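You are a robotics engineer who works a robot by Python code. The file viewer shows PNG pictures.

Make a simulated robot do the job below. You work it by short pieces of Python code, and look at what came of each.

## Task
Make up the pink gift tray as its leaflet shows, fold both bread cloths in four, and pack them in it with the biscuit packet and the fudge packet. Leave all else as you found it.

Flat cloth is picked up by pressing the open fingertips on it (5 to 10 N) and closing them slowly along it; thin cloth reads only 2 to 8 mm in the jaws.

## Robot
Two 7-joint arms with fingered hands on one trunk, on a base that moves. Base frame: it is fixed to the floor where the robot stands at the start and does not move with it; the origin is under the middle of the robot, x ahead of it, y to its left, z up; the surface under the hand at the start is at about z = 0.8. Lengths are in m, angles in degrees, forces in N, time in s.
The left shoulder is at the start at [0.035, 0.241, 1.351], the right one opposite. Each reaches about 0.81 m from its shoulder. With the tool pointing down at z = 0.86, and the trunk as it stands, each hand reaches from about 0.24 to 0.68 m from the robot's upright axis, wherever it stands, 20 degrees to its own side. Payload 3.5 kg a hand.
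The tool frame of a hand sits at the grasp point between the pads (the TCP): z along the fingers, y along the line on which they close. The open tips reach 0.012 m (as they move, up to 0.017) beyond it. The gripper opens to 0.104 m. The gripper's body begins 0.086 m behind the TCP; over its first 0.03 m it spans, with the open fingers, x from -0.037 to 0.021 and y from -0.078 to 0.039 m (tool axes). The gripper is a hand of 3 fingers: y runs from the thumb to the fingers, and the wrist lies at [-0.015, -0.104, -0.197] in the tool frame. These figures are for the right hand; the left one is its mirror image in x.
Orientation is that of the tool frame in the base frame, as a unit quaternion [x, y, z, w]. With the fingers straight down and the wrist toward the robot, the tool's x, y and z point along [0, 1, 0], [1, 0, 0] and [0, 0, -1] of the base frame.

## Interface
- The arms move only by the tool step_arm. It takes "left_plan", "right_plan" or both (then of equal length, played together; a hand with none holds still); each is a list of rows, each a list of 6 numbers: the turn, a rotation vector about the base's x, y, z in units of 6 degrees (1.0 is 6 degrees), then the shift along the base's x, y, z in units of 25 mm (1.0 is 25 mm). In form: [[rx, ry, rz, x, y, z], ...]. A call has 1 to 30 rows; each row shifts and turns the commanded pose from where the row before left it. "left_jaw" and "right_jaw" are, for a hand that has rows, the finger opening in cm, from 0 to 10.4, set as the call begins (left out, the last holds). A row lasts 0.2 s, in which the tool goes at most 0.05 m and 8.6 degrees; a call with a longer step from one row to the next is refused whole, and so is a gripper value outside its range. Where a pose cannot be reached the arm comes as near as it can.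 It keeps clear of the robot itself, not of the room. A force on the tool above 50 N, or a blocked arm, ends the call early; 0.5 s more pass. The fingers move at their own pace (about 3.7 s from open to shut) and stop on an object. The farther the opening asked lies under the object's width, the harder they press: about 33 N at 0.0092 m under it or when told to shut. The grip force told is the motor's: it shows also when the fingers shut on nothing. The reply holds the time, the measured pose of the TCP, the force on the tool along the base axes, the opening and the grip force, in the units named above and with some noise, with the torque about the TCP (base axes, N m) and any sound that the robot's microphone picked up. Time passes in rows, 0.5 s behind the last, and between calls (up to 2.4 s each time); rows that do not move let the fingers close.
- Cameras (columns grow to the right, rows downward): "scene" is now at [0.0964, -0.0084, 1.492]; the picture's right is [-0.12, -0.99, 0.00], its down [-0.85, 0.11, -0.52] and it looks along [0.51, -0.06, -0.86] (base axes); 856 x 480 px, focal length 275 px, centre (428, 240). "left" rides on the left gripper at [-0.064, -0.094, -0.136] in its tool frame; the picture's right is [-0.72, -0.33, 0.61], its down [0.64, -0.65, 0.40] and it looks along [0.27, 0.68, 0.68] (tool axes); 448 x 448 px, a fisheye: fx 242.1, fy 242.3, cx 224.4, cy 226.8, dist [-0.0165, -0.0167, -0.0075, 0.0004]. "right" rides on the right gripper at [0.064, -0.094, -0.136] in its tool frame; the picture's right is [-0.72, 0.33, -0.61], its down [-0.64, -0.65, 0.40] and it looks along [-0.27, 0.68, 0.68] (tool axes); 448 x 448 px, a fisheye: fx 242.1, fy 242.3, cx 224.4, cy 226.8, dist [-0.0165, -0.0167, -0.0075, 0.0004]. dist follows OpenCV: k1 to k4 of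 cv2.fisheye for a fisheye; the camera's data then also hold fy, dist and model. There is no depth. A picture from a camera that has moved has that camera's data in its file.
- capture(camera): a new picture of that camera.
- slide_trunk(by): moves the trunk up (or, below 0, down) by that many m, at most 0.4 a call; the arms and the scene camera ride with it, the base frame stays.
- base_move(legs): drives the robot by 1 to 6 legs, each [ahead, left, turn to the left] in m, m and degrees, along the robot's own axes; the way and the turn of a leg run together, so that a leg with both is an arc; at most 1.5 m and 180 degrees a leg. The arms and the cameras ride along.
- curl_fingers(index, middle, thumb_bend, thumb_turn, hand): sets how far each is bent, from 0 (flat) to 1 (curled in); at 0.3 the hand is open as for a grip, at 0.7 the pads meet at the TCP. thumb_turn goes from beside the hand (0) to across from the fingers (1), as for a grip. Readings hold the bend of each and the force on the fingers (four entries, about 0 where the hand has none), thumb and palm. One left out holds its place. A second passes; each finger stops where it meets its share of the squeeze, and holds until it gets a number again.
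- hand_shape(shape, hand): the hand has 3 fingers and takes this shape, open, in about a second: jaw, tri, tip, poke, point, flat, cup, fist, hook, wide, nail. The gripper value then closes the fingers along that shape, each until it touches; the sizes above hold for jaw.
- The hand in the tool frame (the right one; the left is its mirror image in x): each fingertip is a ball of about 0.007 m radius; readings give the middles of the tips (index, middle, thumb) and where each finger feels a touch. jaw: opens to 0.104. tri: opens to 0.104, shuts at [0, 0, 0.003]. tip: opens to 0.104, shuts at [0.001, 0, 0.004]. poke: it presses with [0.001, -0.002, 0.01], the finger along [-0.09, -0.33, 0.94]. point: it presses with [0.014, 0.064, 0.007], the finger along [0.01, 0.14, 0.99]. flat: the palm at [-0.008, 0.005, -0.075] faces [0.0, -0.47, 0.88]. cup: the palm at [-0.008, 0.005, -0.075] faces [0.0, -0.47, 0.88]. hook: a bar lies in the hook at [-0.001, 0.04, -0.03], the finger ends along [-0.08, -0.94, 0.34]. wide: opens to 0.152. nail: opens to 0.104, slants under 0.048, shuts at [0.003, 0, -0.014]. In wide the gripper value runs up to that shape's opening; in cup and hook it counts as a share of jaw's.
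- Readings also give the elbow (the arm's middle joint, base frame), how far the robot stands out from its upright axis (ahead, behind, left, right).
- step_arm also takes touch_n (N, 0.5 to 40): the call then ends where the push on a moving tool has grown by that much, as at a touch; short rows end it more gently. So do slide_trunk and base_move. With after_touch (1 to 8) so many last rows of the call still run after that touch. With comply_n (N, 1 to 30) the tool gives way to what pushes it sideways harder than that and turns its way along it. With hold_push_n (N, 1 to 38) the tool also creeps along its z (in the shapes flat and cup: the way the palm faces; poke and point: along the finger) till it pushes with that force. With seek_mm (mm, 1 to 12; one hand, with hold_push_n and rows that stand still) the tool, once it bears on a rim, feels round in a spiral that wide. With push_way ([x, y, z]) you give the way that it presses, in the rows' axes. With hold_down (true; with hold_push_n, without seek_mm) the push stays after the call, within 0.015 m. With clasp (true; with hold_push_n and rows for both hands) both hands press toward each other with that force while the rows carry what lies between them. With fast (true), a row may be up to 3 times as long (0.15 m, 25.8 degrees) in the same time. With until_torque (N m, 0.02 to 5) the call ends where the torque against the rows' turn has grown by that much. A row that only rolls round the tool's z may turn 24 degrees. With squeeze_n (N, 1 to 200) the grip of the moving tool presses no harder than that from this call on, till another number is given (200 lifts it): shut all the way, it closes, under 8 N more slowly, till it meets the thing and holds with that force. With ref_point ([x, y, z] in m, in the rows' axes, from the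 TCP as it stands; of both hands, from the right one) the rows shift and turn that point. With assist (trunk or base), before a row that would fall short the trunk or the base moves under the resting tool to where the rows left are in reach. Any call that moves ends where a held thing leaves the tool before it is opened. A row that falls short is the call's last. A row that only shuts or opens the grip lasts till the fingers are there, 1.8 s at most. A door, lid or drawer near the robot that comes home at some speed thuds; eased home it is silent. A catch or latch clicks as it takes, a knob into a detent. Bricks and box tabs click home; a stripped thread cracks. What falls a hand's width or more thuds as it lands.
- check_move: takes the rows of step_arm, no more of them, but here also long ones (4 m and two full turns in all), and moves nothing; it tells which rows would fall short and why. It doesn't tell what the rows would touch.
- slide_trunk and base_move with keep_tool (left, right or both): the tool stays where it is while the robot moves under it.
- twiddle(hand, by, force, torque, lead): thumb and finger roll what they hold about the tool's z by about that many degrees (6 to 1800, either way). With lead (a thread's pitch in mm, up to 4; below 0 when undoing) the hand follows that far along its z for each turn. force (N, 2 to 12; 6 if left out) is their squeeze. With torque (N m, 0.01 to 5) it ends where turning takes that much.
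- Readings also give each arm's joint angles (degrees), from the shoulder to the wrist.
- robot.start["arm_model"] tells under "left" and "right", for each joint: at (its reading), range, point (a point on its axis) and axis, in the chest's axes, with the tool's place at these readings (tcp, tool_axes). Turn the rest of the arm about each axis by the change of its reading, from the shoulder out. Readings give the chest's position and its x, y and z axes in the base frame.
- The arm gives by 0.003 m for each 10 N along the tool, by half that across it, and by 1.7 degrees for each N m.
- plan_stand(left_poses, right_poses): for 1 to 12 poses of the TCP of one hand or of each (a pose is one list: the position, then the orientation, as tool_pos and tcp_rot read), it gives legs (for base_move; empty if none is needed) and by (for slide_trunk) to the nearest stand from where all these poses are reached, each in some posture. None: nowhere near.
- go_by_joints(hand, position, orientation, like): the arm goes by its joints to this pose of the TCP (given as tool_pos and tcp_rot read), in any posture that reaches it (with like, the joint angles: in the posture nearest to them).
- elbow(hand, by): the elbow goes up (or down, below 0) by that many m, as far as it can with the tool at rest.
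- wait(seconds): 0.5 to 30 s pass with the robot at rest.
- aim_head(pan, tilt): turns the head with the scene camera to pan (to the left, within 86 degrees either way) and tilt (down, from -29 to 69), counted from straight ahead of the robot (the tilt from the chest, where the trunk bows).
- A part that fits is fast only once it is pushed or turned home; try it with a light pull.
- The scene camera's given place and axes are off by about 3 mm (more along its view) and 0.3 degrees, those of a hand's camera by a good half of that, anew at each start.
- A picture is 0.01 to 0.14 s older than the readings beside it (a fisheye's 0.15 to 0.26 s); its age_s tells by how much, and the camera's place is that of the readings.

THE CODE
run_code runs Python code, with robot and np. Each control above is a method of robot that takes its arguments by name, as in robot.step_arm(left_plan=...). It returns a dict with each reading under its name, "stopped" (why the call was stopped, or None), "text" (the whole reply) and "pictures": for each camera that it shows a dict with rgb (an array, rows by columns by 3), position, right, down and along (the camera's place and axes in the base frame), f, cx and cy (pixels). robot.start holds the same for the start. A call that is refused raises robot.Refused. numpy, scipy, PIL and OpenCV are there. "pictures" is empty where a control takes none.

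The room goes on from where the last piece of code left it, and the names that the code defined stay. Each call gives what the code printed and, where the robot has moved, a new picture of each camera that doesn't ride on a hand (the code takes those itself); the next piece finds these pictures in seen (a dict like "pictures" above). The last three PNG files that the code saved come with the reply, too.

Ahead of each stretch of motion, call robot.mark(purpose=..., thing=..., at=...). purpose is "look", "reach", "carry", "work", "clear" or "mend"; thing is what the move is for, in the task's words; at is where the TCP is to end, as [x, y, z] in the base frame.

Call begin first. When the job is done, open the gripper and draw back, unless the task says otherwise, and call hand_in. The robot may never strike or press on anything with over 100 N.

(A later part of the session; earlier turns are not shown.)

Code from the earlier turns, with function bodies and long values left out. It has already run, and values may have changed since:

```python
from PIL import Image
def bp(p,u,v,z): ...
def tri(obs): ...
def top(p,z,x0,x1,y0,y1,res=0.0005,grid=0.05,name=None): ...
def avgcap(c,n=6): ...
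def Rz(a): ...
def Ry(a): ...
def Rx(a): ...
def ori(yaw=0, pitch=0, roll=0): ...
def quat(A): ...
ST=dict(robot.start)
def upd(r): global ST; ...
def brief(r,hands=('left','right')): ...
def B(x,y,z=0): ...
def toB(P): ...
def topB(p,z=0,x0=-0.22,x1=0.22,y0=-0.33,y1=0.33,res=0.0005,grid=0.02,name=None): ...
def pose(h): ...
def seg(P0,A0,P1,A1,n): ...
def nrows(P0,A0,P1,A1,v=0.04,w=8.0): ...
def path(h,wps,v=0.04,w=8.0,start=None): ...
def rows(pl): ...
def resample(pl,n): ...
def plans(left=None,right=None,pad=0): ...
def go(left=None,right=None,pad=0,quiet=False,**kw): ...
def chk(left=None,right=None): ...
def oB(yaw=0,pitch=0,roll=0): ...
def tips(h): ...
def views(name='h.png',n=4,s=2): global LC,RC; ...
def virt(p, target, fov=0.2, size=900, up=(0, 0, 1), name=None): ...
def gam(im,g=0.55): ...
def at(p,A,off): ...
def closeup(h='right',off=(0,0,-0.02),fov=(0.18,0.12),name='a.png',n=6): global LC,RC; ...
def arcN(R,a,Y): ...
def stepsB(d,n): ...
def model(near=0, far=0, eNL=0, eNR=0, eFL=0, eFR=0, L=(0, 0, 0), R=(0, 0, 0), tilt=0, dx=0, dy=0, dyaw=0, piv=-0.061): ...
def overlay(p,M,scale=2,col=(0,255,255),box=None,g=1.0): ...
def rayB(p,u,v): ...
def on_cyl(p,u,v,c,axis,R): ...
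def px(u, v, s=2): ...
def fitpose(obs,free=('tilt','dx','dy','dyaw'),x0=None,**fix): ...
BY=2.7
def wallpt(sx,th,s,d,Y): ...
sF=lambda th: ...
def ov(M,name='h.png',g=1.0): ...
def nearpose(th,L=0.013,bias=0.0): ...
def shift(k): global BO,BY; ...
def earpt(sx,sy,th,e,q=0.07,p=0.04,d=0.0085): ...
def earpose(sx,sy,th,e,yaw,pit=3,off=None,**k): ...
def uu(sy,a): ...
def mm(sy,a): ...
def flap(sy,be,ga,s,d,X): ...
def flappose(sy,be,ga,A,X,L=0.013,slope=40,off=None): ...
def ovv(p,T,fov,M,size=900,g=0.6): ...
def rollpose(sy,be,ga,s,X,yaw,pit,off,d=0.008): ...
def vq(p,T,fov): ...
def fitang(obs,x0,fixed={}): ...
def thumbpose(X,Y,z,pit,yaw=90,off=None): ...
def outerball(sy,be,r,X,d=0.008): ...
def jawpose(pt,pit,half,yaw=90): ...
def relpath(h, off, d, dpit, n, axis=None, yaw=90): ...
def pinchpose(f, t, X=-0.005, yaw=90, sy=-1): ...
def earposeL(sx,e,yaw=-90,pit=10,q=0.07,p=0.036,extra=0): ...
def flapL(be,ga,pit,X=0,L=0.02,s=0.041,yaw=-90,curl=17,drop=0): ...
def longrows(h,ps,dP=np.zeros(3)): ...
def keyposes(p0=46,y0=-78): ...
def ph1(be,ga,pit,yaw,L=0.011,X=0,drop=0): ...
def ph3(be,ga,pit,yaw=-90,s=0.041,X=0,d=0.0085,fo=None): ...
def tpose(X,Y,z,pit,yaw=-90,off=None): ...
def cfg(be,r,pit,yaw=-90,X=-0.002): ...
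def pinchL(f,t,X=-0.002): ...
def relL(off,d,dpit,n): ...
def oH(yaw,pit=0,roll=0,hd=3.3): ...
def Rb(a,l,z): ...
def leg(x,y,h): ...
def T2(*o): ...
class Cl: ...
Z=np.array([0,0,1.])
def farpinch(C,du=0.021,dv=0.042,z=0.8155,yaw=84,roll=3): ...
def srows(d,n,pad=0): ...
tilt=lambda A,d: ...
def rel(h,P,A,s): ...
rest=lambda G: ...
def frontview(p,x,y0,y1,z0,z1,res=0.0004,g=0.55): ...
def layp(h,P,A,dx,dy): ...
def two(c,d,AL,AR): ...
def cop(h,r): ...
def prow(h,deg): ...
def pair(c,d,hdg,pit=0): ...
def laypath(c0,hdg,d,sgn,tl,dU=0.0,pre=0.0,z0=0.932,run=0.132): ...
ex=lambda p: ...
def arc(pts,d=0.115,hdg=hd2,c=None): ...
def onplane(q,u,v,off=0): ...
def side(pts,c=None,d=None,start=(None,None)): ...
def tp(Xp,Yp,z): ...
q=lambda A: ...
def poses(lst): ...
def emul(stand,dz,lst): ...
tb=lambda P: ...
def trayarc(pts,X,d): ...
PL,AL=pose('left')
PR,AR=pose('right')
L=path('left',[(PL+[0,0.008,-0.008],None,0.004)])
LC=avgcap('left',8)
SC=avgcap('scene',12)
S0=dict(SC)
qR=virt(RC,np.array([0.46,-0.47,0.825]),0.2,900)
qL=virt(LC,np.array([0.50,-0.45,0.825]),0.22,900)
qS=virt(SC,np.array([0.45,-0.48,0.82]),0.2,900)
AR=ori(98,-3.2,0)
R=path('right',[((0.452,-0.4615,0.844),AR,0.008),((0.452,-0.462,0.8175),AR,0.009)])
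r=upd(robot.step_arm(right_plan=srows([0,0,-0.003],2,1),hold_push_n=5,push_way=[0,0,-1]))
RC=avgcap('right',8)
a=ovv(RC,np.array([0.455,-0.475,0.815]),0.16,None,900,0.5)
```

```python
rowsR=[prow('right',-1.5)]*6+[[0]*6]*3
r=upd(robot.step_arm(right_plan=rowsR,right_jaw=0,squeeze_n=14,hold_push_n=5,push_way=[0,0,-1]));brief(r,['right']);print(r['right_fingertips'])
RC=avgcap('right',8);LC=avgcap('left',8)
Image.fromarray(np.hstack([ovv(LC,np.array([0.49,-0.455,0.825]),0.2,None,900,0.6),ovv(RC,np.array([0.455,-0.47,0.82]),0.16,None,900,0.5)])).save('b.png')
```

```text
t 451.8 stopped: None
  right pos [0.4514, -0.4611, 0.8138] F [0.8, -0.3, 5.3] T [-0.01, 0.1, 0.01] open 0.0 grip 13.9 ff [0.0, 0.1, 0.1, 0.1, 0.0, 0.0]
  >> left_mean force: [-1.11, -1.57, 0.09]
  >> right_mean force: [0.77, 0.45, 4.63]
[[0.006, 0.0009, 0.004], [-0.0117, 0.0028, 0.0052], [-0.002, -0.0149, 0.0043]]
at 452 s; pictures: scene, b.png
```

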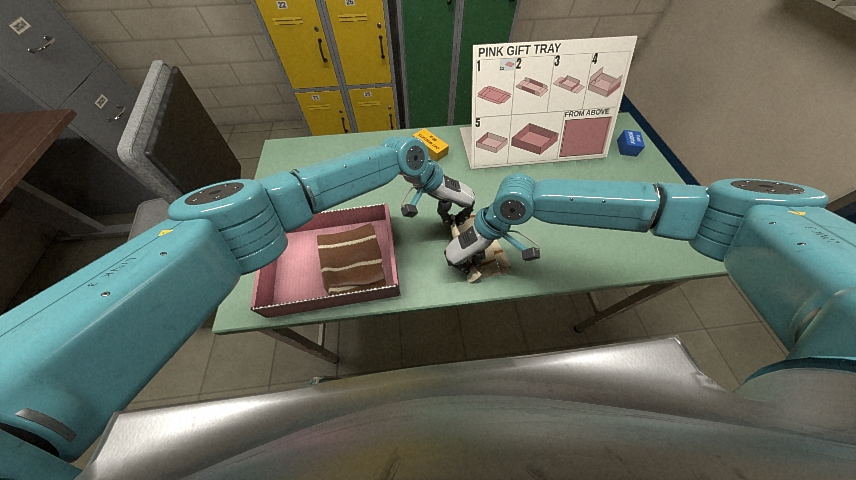

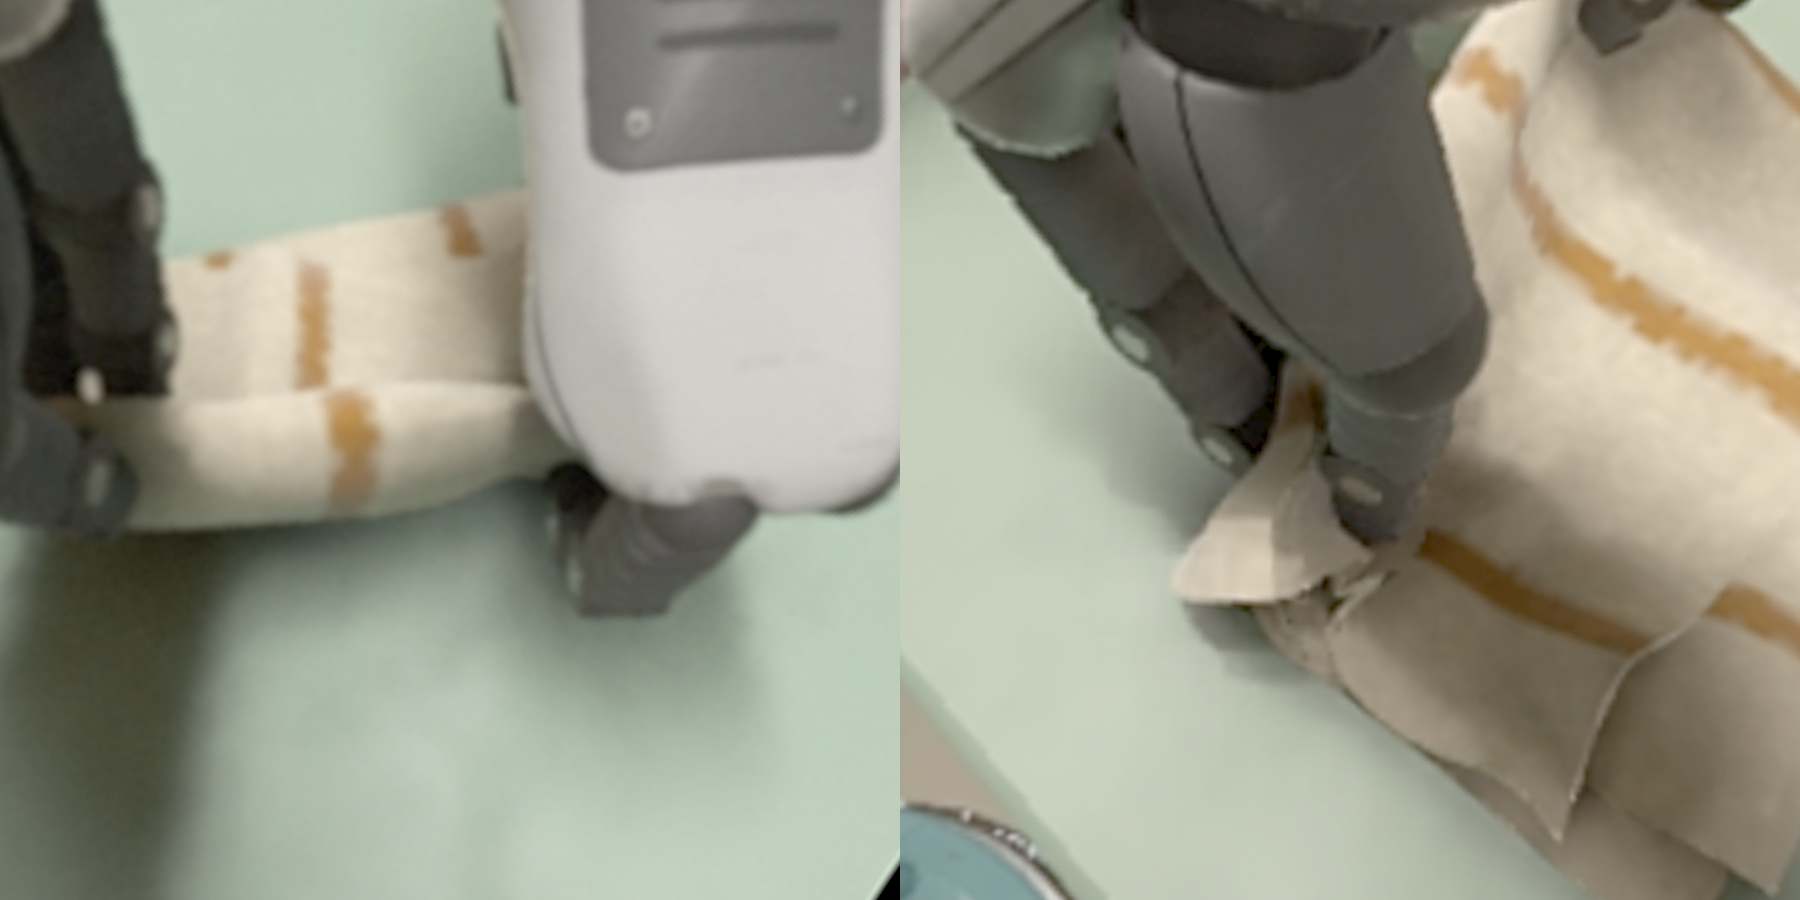

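```python
def trayarc2(pts,X,d,dz=0.008):
    w=[(pair(tp(X,Y,z),d,BY,p),vv) for Y,z,p,vv in pts]
    return path('left',[(a[0]+Z*dz/2,a[1],vv) for (a,b),vv in w]),path('right',[(b[0]-Z*dz/2,b[1],vv) for (a,b),vv in w])
print(tb(pose('left')[0]),tb(pose('right')[0]))
XC=0.0
PL,AL=pose('left');PR,AR=pose('right')
a1,b1=pair(tp(-0.012,-0.297,0.89),0.105,BY+2,0);a2,b2=pair(tp(XC,-0.265,0.94),0.105,BY,0);a3,b3=pair(tp(XC,-0.205,0.945),0.105,BY,0)
L=[pose('left')]+seg(PL,AL,PL+[0,0,0.004],AL,2)+seg(PL+[0,0,0.004],AL,a1[0]+Z*0.006,a1[1],4)+seg(a1[0]+Z*0.006,a1[1],a2[0]+Z*0.004,a2[1],4)+seg(a2[0]+Z*0.004,a2[1],a3[0]+Z*0.004,a3[1],4)
R=[pose('right')]+seg(PR,AR,PR+[0,0,0.016],AR,2)+seg(PR+[0,0,0.016],AR,b1[0]-Z*0.006,b1[1],4)+seg(b1[0]-Z*0.006,b1[1],b2[0]-Z*0.004,b2[1],4)+seg(b2[0]-Z*0.004,b2[1],b3[0]-Z*0.004,b3[1],4)
print([round(float(np.linalg.norm(l[0]-r_[0])),3) for l,r_ in zip(L,R)])
r=chk(L,R)
if 'every row' in r['text']:
    robot.mark(purpose='carry',thing='cream bread cloth',at=tp(-0.052,0.0,0.835).tolist())
    r=go(L,R);print(r['left_fingertips'],r['right_fingertips'])
    RC=avgcap('right',10);LC=avgcap('left',8);SC=avgcap('scene',12)
    T=(pose('left')[0]+pose('right')[0])/2-Z*0.06
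    Image.fromarray(np.hstack([ovv(LC,T,0.26,None,900,0.6),ovv(RC,T+[-0.015,0,0],0.24,None,900,0.5)])).save('a.png')
    Image.fromarray(ovv(SC,T+[-0.03,0.05,-0.02],0.36,None,900,0.6)).save('b.png')
```

```text
[ 0.032 -0.295  0.853] [-0.073 -0.306  0.814]
[0.113, 0.111, 0.109, 0.108, 0.107, 0.106, 0.106, 0.106, 0.105, 0.105, 0.105, 0.105, 0.105, 0.105, 0.105]
every row is in reach
left fingertips at the last pose, as now bent (base frame): [[0.559, -0.352, 0.946], [0.575, -0.35, 0.946], [0.562, -0.337, 0.947]]
right fingertips at the last pose, as now bent (base frame): [[0.453, -0.359, 0.935], [0.47, -0.355, 0.934], [0.462, -0.374, 0.935]]
t 455.0 stopped: None
  left pos [0.5642, -0.3454, 0.9489] F [-0.5, -1.1, -0.4] T [0.1, -0.06, 0.04] open 0.0038 grip 13.7 ff [0.0, 0.0, 0.0, 0.1, 0.0, 0.0]
  right pos [0.4596, -0.3598, 0.9389] F [0.1, -0.8, -0.4] T [0.12, 0.03, -0.02] open 0.0 grip 14.9 ff [0.0, 0.1, 0.0, 0.1, 0.0, 0.0]
[[-0.0057, 0.0065, 0.0033], [0.0112, 0.0063, 0.0034], [-0.0008, -0.0086, 0.0016]] [[0.0025, 0.0016, 0.0034], [-0.0117, 0.0028, 0.0052], [-0.0014, -0.0153, 0.0047]]
at 457 s; pictures: scene, a.png, b.png
```

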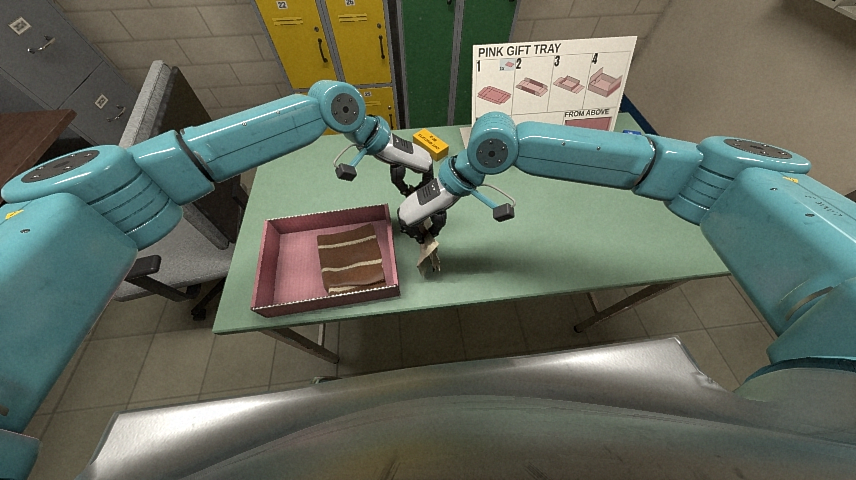

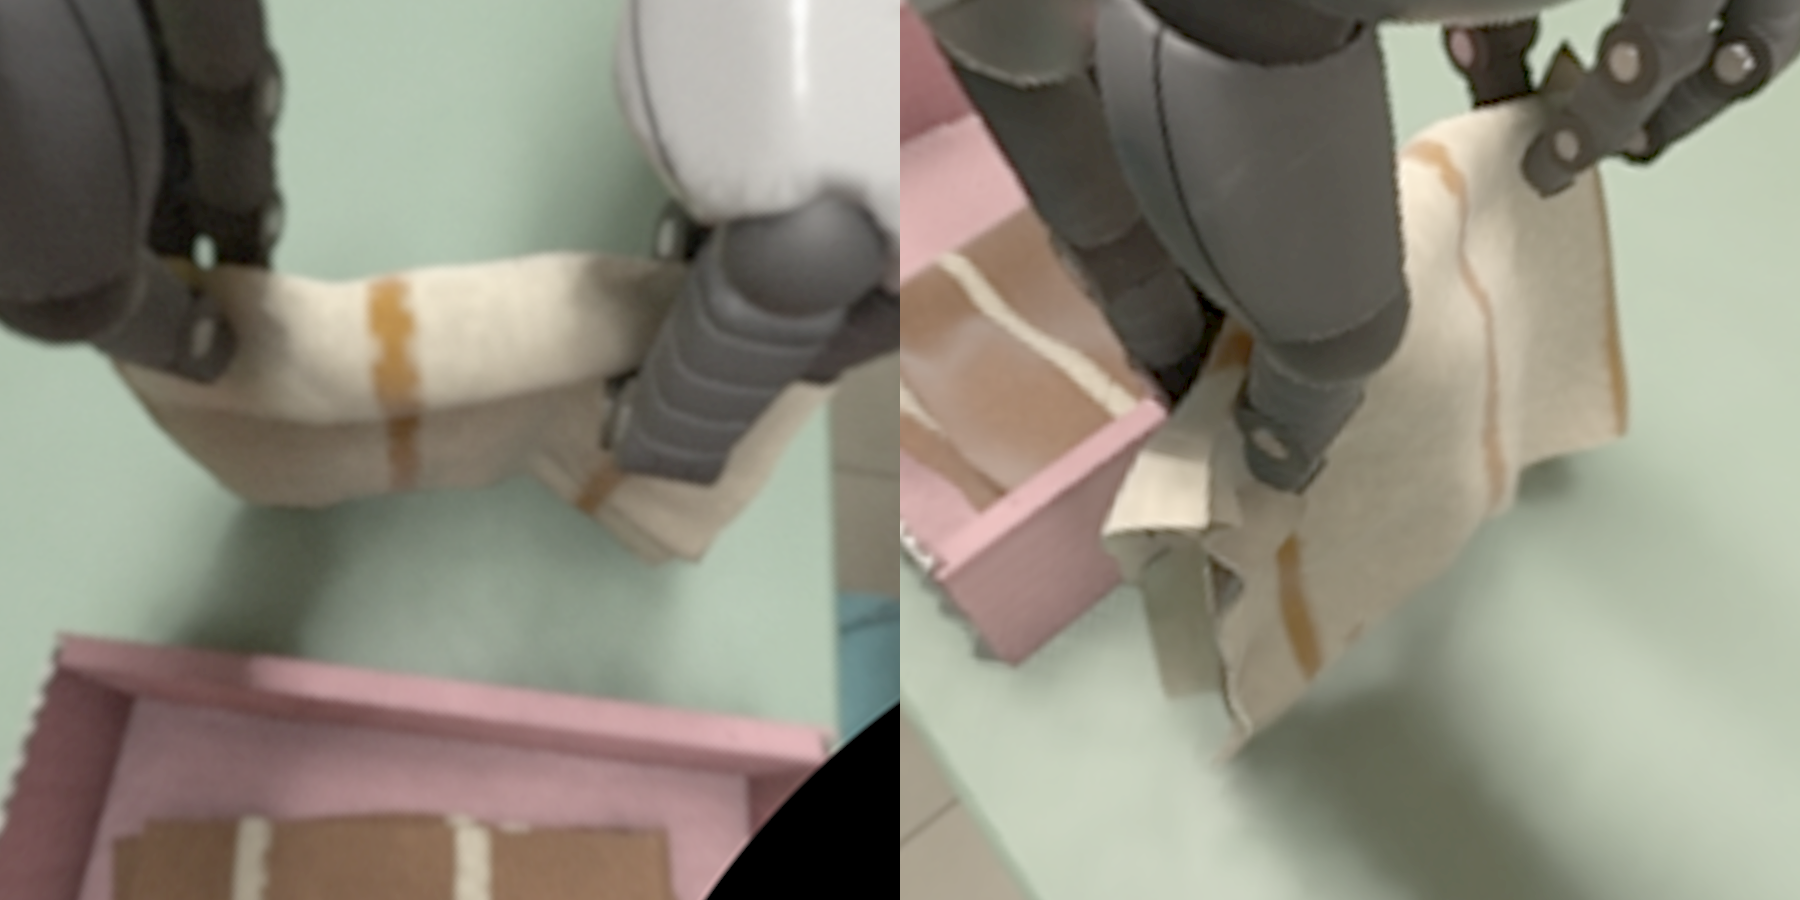

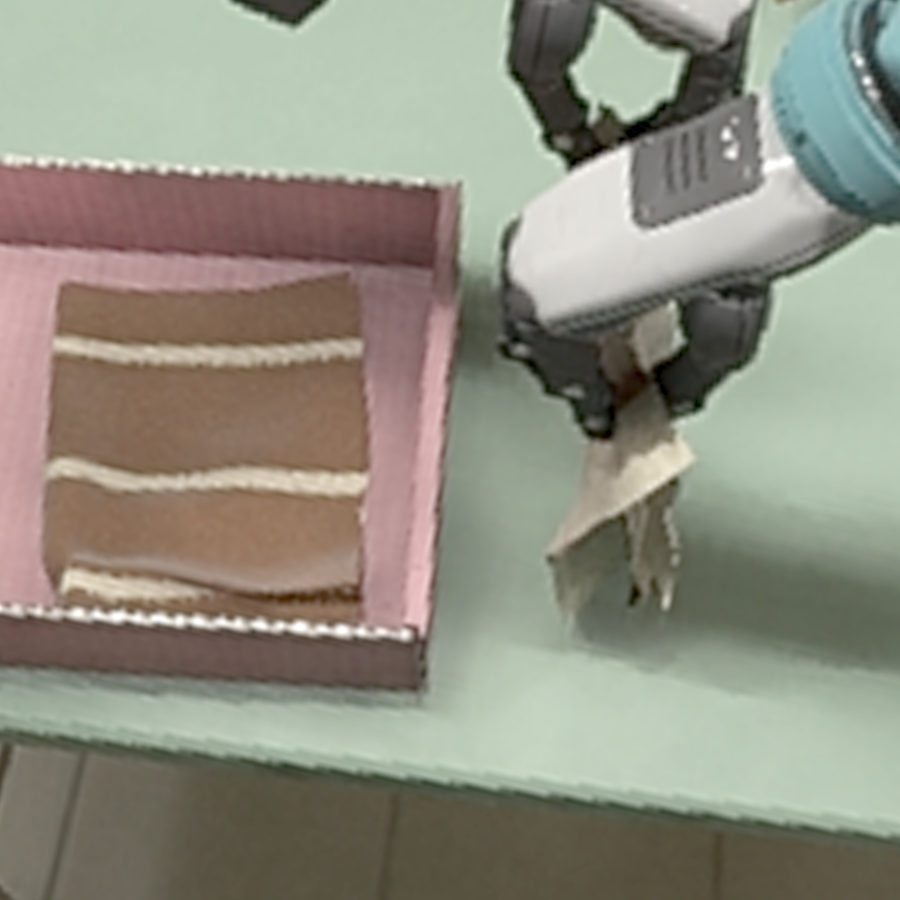

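```python
L,R=trayarc2([(-0.14,0.93,3,0.016),(-0.10,0.912,6,0.016),(-0.062,0.886,10,0.014),(-0.034,0.864,11,0.012),(-0.012,0.845,12,0.009)],XC,0.105)
r=chk(L,R)
if 'every row' in r['text']:
    r=go(L,R)
    views(n=8);SC=avgcap('scene',10)
    Image.fromarray(np.hstack([ovv(LC,tp(0,-0.06,0.83),0.28,None,900,0.6),ovv(RC,tp(0,-0.07,0.82),0.30,None,900,0.55)])).save('b.png')
```

```text
every row is in reach
left fingertips at the last pose, as now bent (base frame): [[0.533, -0.161, 0.847], [0.55, -0.159, 0.847], [0.536, -0.146, 0.845]]
right fingertips at the last pose, as now bent (base frame): [[0.432, -0.166, 0.836], [0.445, -0.163, 0.835], [0.439, -0.182, 0.84]]
t 461.2 stopped: None
  left pos [0.5385, -0.1537, 0.849] F [0.3, -1.1, -0.3] T [0.1, 0.04, -0.03] open 0.0038 grip 14.4 ff [0.0, 0.0, 0.0, 0.1, 0.0, 0.1]
  right pos [0.4348, -0.1667, 0.8409] F [0.5, -1.0, 0.1] T [0.09, 0.08, -0.03] open 0.0 grip 14.2 ff [0.1, 0.1, 0.0, 0.0, 0.0, 0.0]
at 461 s; pictures: scene, h.png, b.png
```

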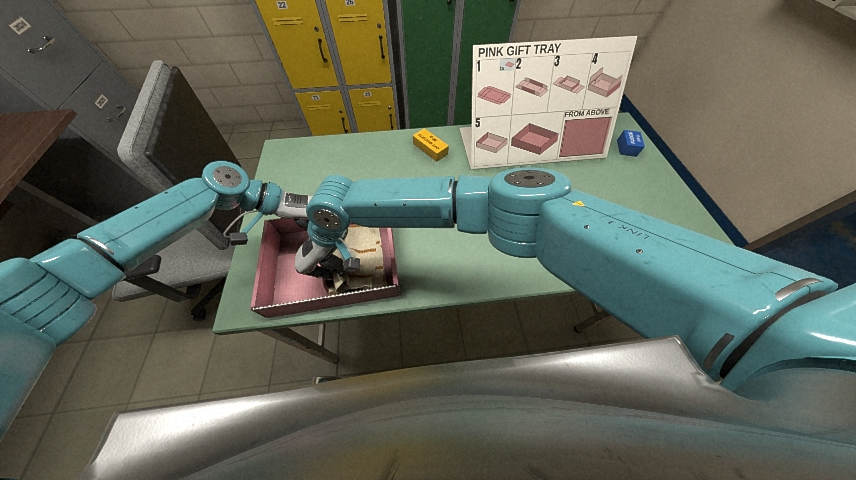

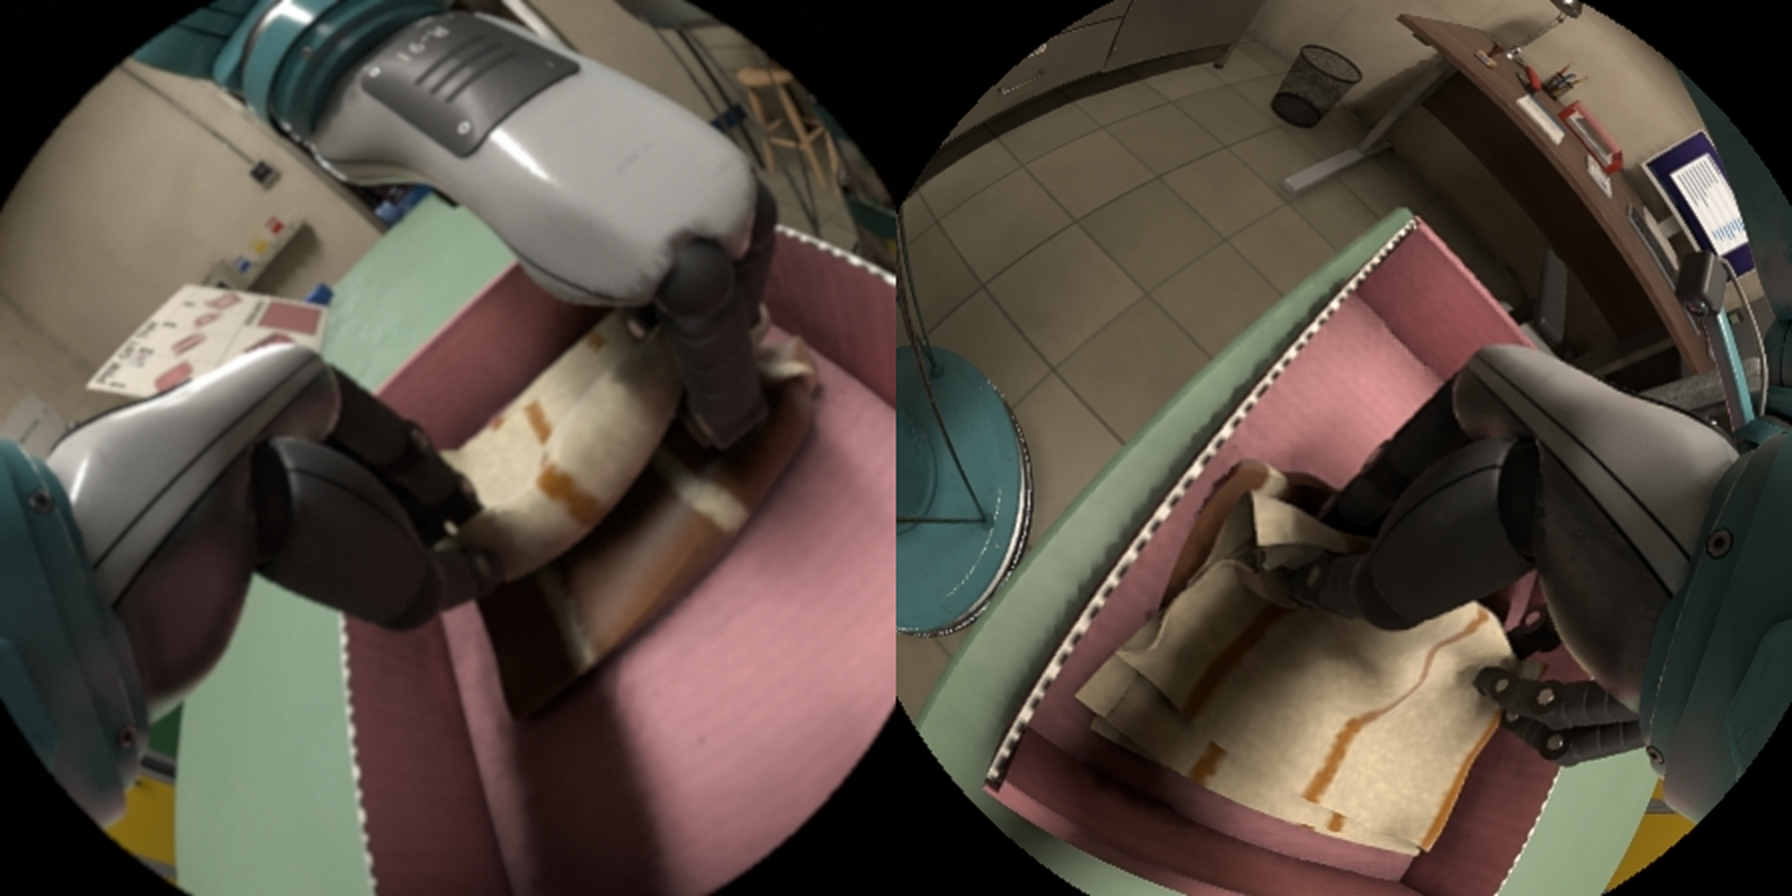

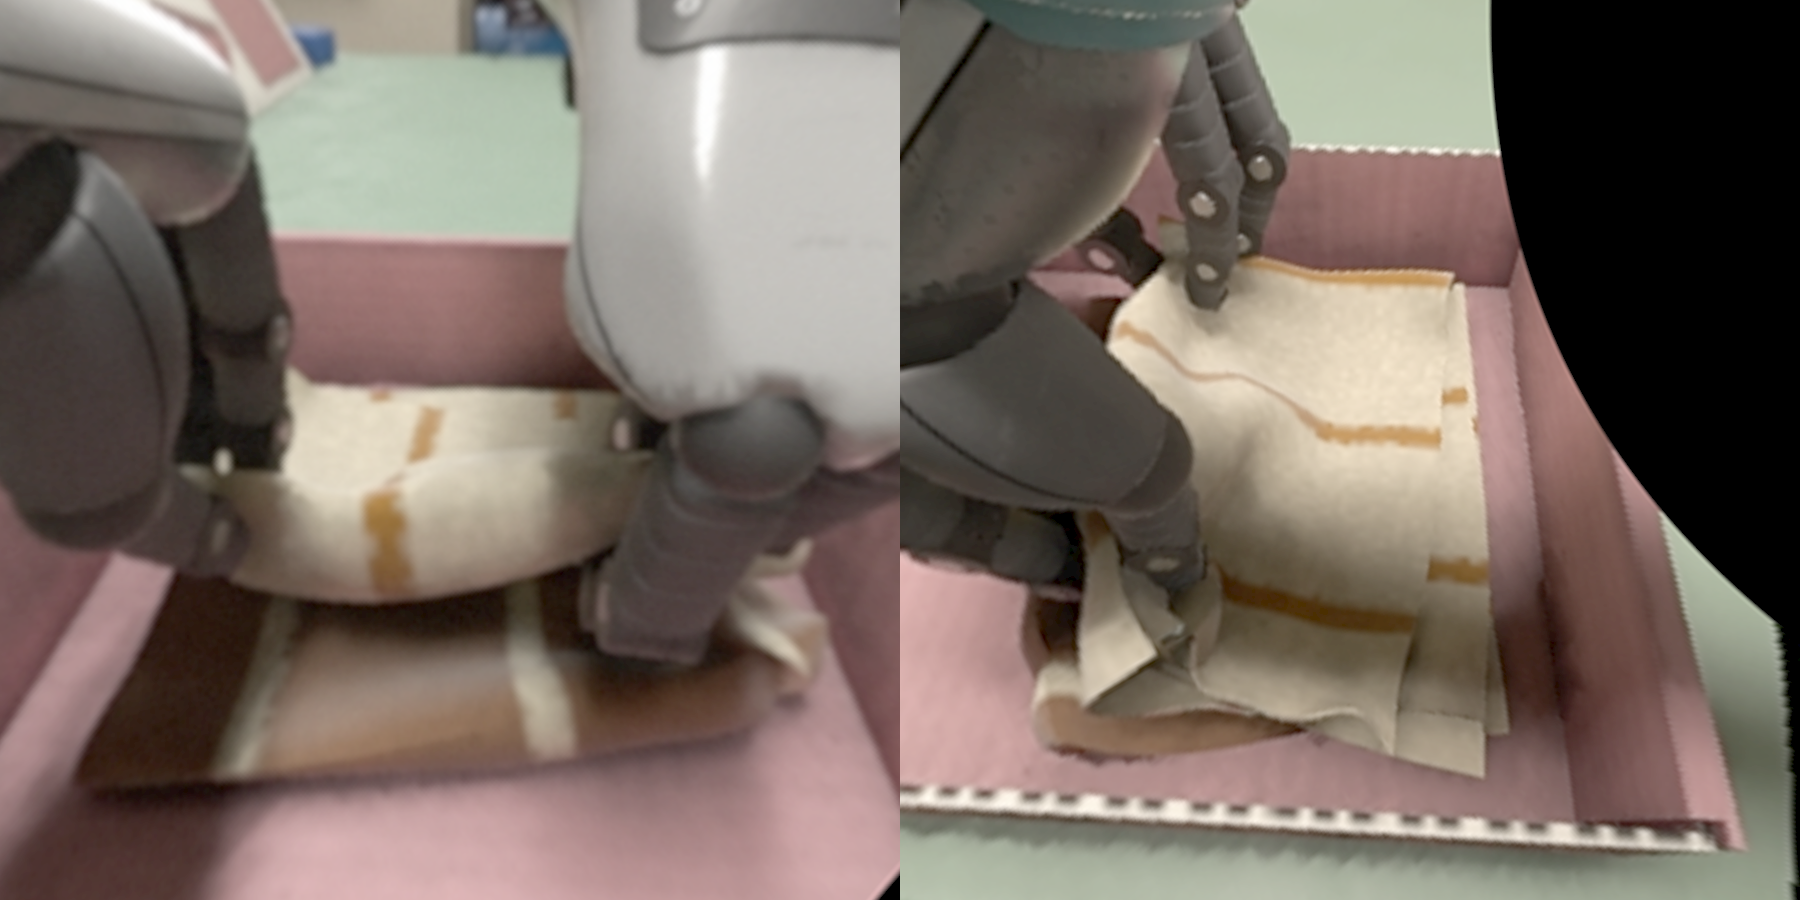

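```python
L,R=trayarc2([(-0.003,0.835,14,0.005)],XC,0.105,dz=0.002)
r=go(L,R,quiet=True)
L,R=trayarc2([(-0.001,0.836,14,0.0007),(0.024,0.846,8,0.006),(0.036,0.875,2,0.016),(0.03,0.925,0,0.025)],XC,0.105,dz=0.002)
print(len(L));r=chk(L,R)
if 'every row' in r['text']:
    robot.mark(purpose='clear',thing='cream bread cloth',at=R[-1][0].tolist())
    r=go(L,R,left_jaw=3.0,right_jaw=3.0)
    views(n=8);SC=avgcap('scene',10)
    Image.fromarray(np.hstack([ovv(LC,tp(0,-0.045,0.82),0.28,None,900,0.6),ovv(RC,tp(0,-0.045,0.82),0.28,None,900,0.55)])).save('b.png')
```

```text
14
every row is in reach
left fingertips at the last pose, as now bent (base frame): [[0.529, -0.12, 0.923], [0.545, -0.117, 0.923], [0.532, -0.104, 0.924]]
right fingertips at the last pose, as now bent (base frame): [[0.427, -0.123, 0.919], [0.44, -0.122, 0.918], [0.434, -0.14, 0.919]]
t 465.8 stopped: None
  left pos [0.5339, -0.1124, 0.9262] F [-0.3, -0.8, -0.8] T [0.04, -0.04, 0.0] open 0.0296 grip 0.1 ff [0.1, 0.0, 0.1, 0.0, 0.0, 0.0]
  right pos [0.4304, -0.1258, 0.9234] F [0.2, 0.2, -0.6] T [0.02, 0.05, 0.0] open 0.0316 grip 0.1 ff [0.1, 0.0, 0.0, 0.0, 0.1, 0.0]
at 466 s; pictures: scene, h.png, b.png
```

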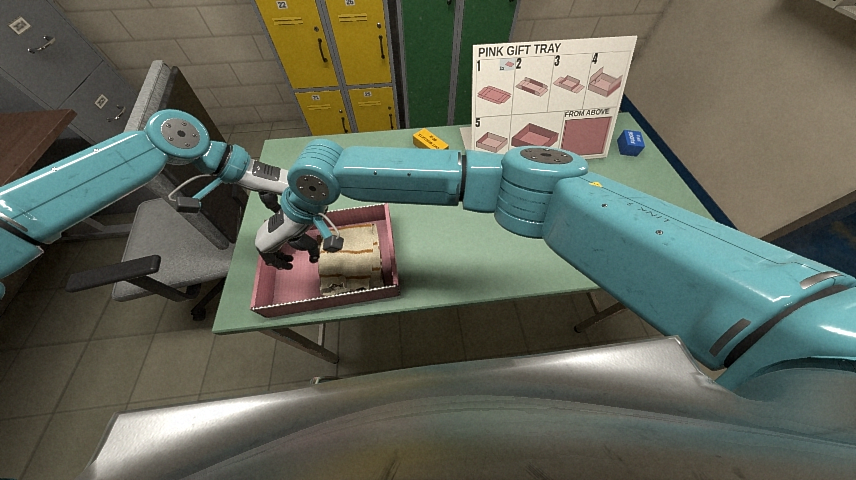

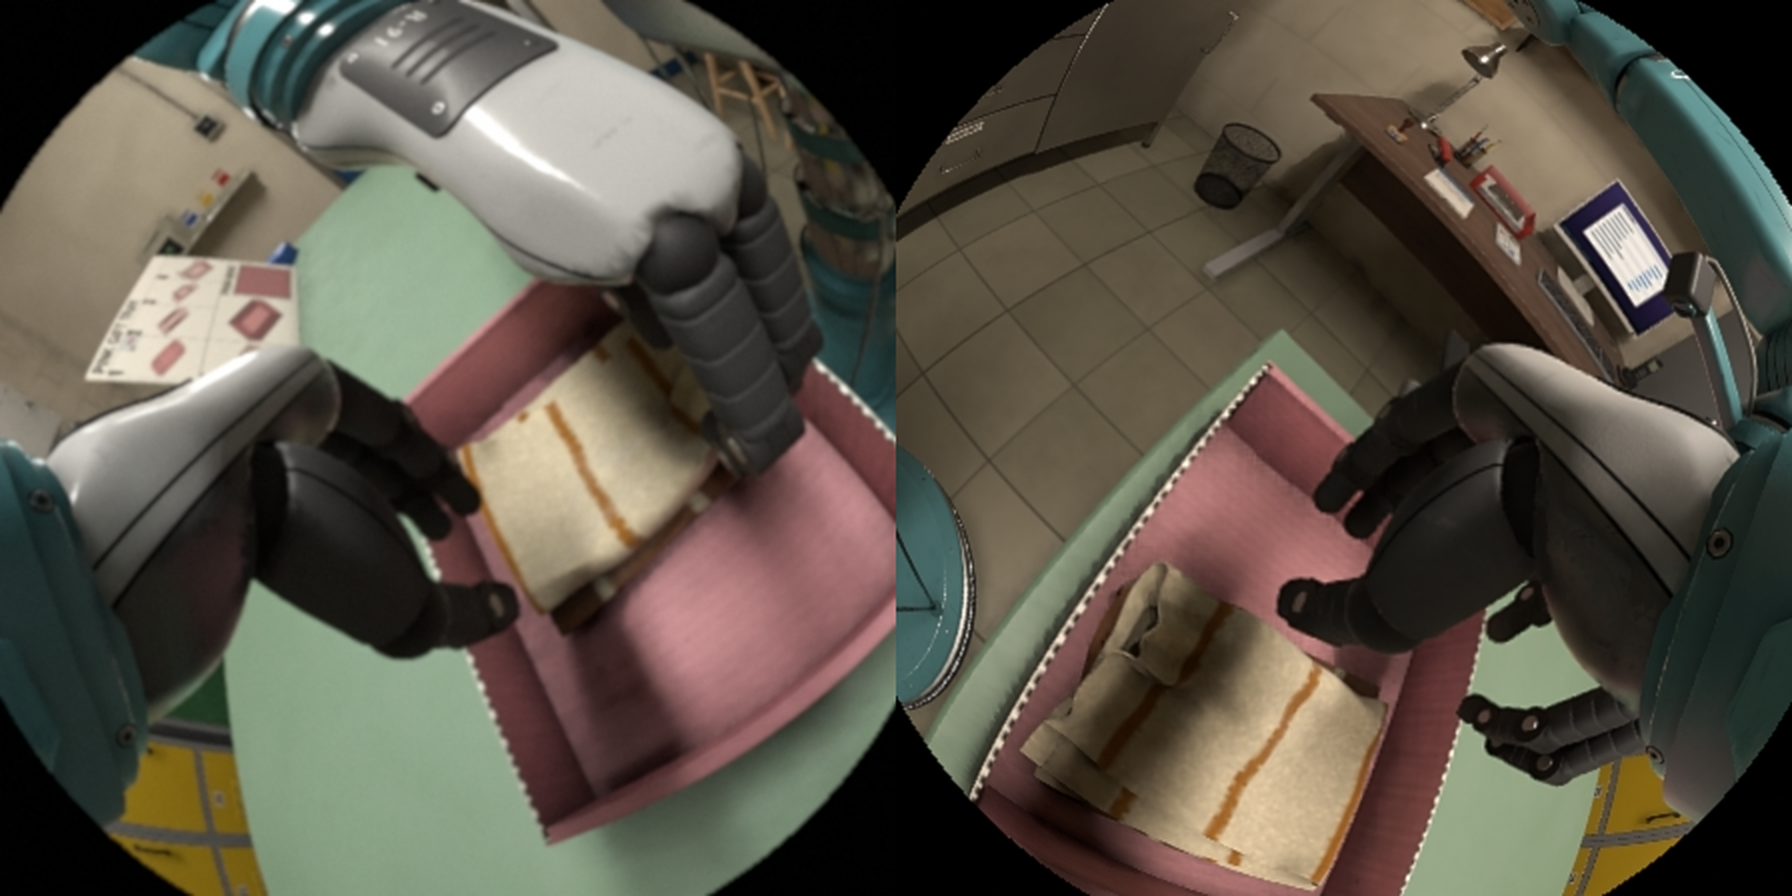

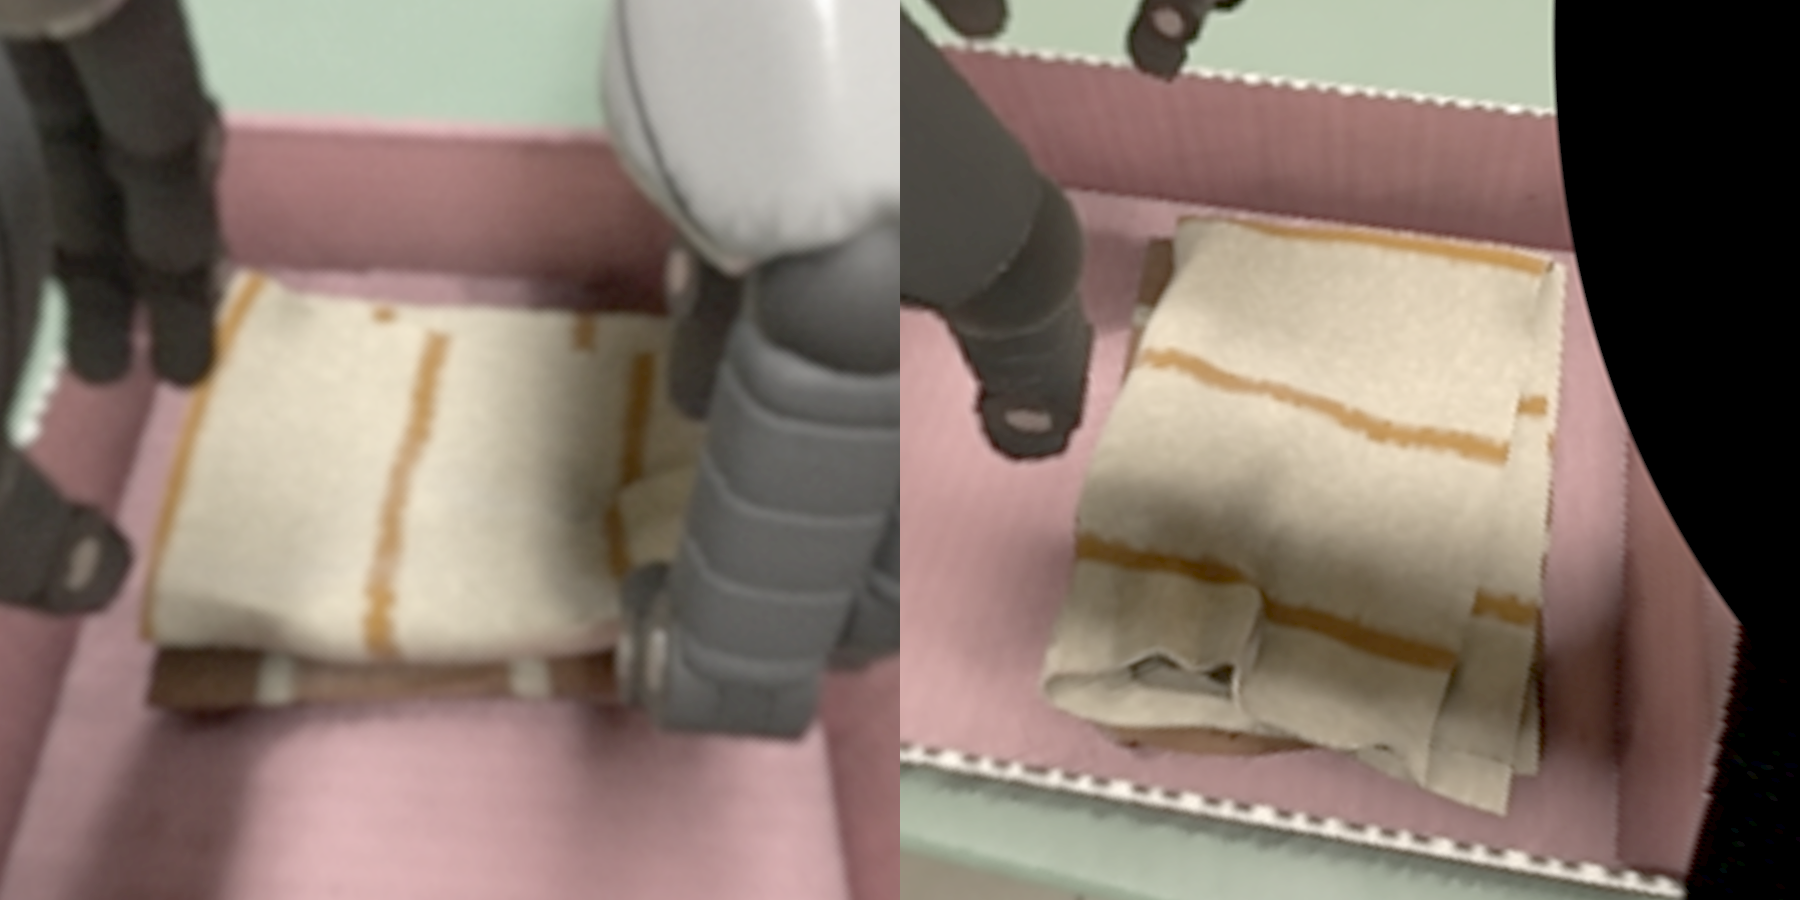

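```python
S0=avgcap('scene',6)
Image.fromarray(S0['rgb']).resize((1712,960),Image.LANCZOS).save('s.png')
print(S0['position'],S0['along'])
top(S0,0.8015,0.35,1.1,-1.2,0.1,res=0.001,grid=0.05,name='t.png')
print(ST['text'])
```

```text
[ 0.1866 -0.3594  1.3914] [ 0.5173 -0.0266 -0.8554]
clock: 465.8
left_tool_pos: [0.5339, -0.1124, 0.9262]
left_tcp_rot: [0.998, 0.066, 0.002, 0.003]
left_contact_force: [-0.3, -0.8, -0.8]
left_torque: [0.04, -0.04, 0.0]
left_opening: 0.0296
left_grasp_force: 0.1
left_shape: jaw
left_bend: [0.58, 0.58, 0.58, 1.0]
left_finger forces: [0.1, 0.0, 0.1, 0.0, 0.0, 0.0]
left_fingertips: [[-0.0058, 0.0217, 0.0035], [0.0115, 0.0222, 0.0048], [0.0003, -0.0231, 0.0029]]
left_joint angles: [69.7, 49.8, -75.6, 85.8, 106.6, -62.2, -61.9]
left_elbow: [0.283, 0.11, 1.163]
right_tool_pos: [0.4304, -0.1258, 0.9234]
right_tcp_rot: [-0.064, 0.998, -0.004, 0.0]
right_contact_force: [0.2, 0.2, -0.6]
right_torque: [0.02, 0.05, 0.0]
right_opening: 0.0316
right_grasp_force: 0.1
right_shape: jaw
right_bend: [0.59, 0.58, 0.57, 1.0]
right_finger forces: [0.1, 0.0, 0.0, 0.0, 0.1, 0.0]
right_fingertips: [[0.0063, 0.0221, 0.0037], [-0.0105, 0.0221, 0.0036], [0.0006, -0.0226, 0.0023]]
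right_joint angles: [72.0, -9.3, -85.9, 70.5, 75.9, -54.2, -17.4]
right_elbow: [0.4, -0.499, 1.136]
left joints allow a turn about the tool's z of: [130.0, -80.0]
right joints allow a turn about the tool's z of: [80.0, -30.0]
trunk travel left (down, up): [-0.346, 0.408]
robot x, y, heading: [0.0691, -0.3579, 4.7]
stands out: [0.54, 0.24, 0.52, 0.3]
chest position: [0.099, -0.3573, 1.2519]
chest axes: [[0.993, 0.0726, -0.0935], [-0.0729, 0.9973, 0.0001], [0.0932, 0.0067, 0.9956]]
head pan, tilt: [-7.1, 58.8]
at 466 s; pictures: s.png, t.png
```

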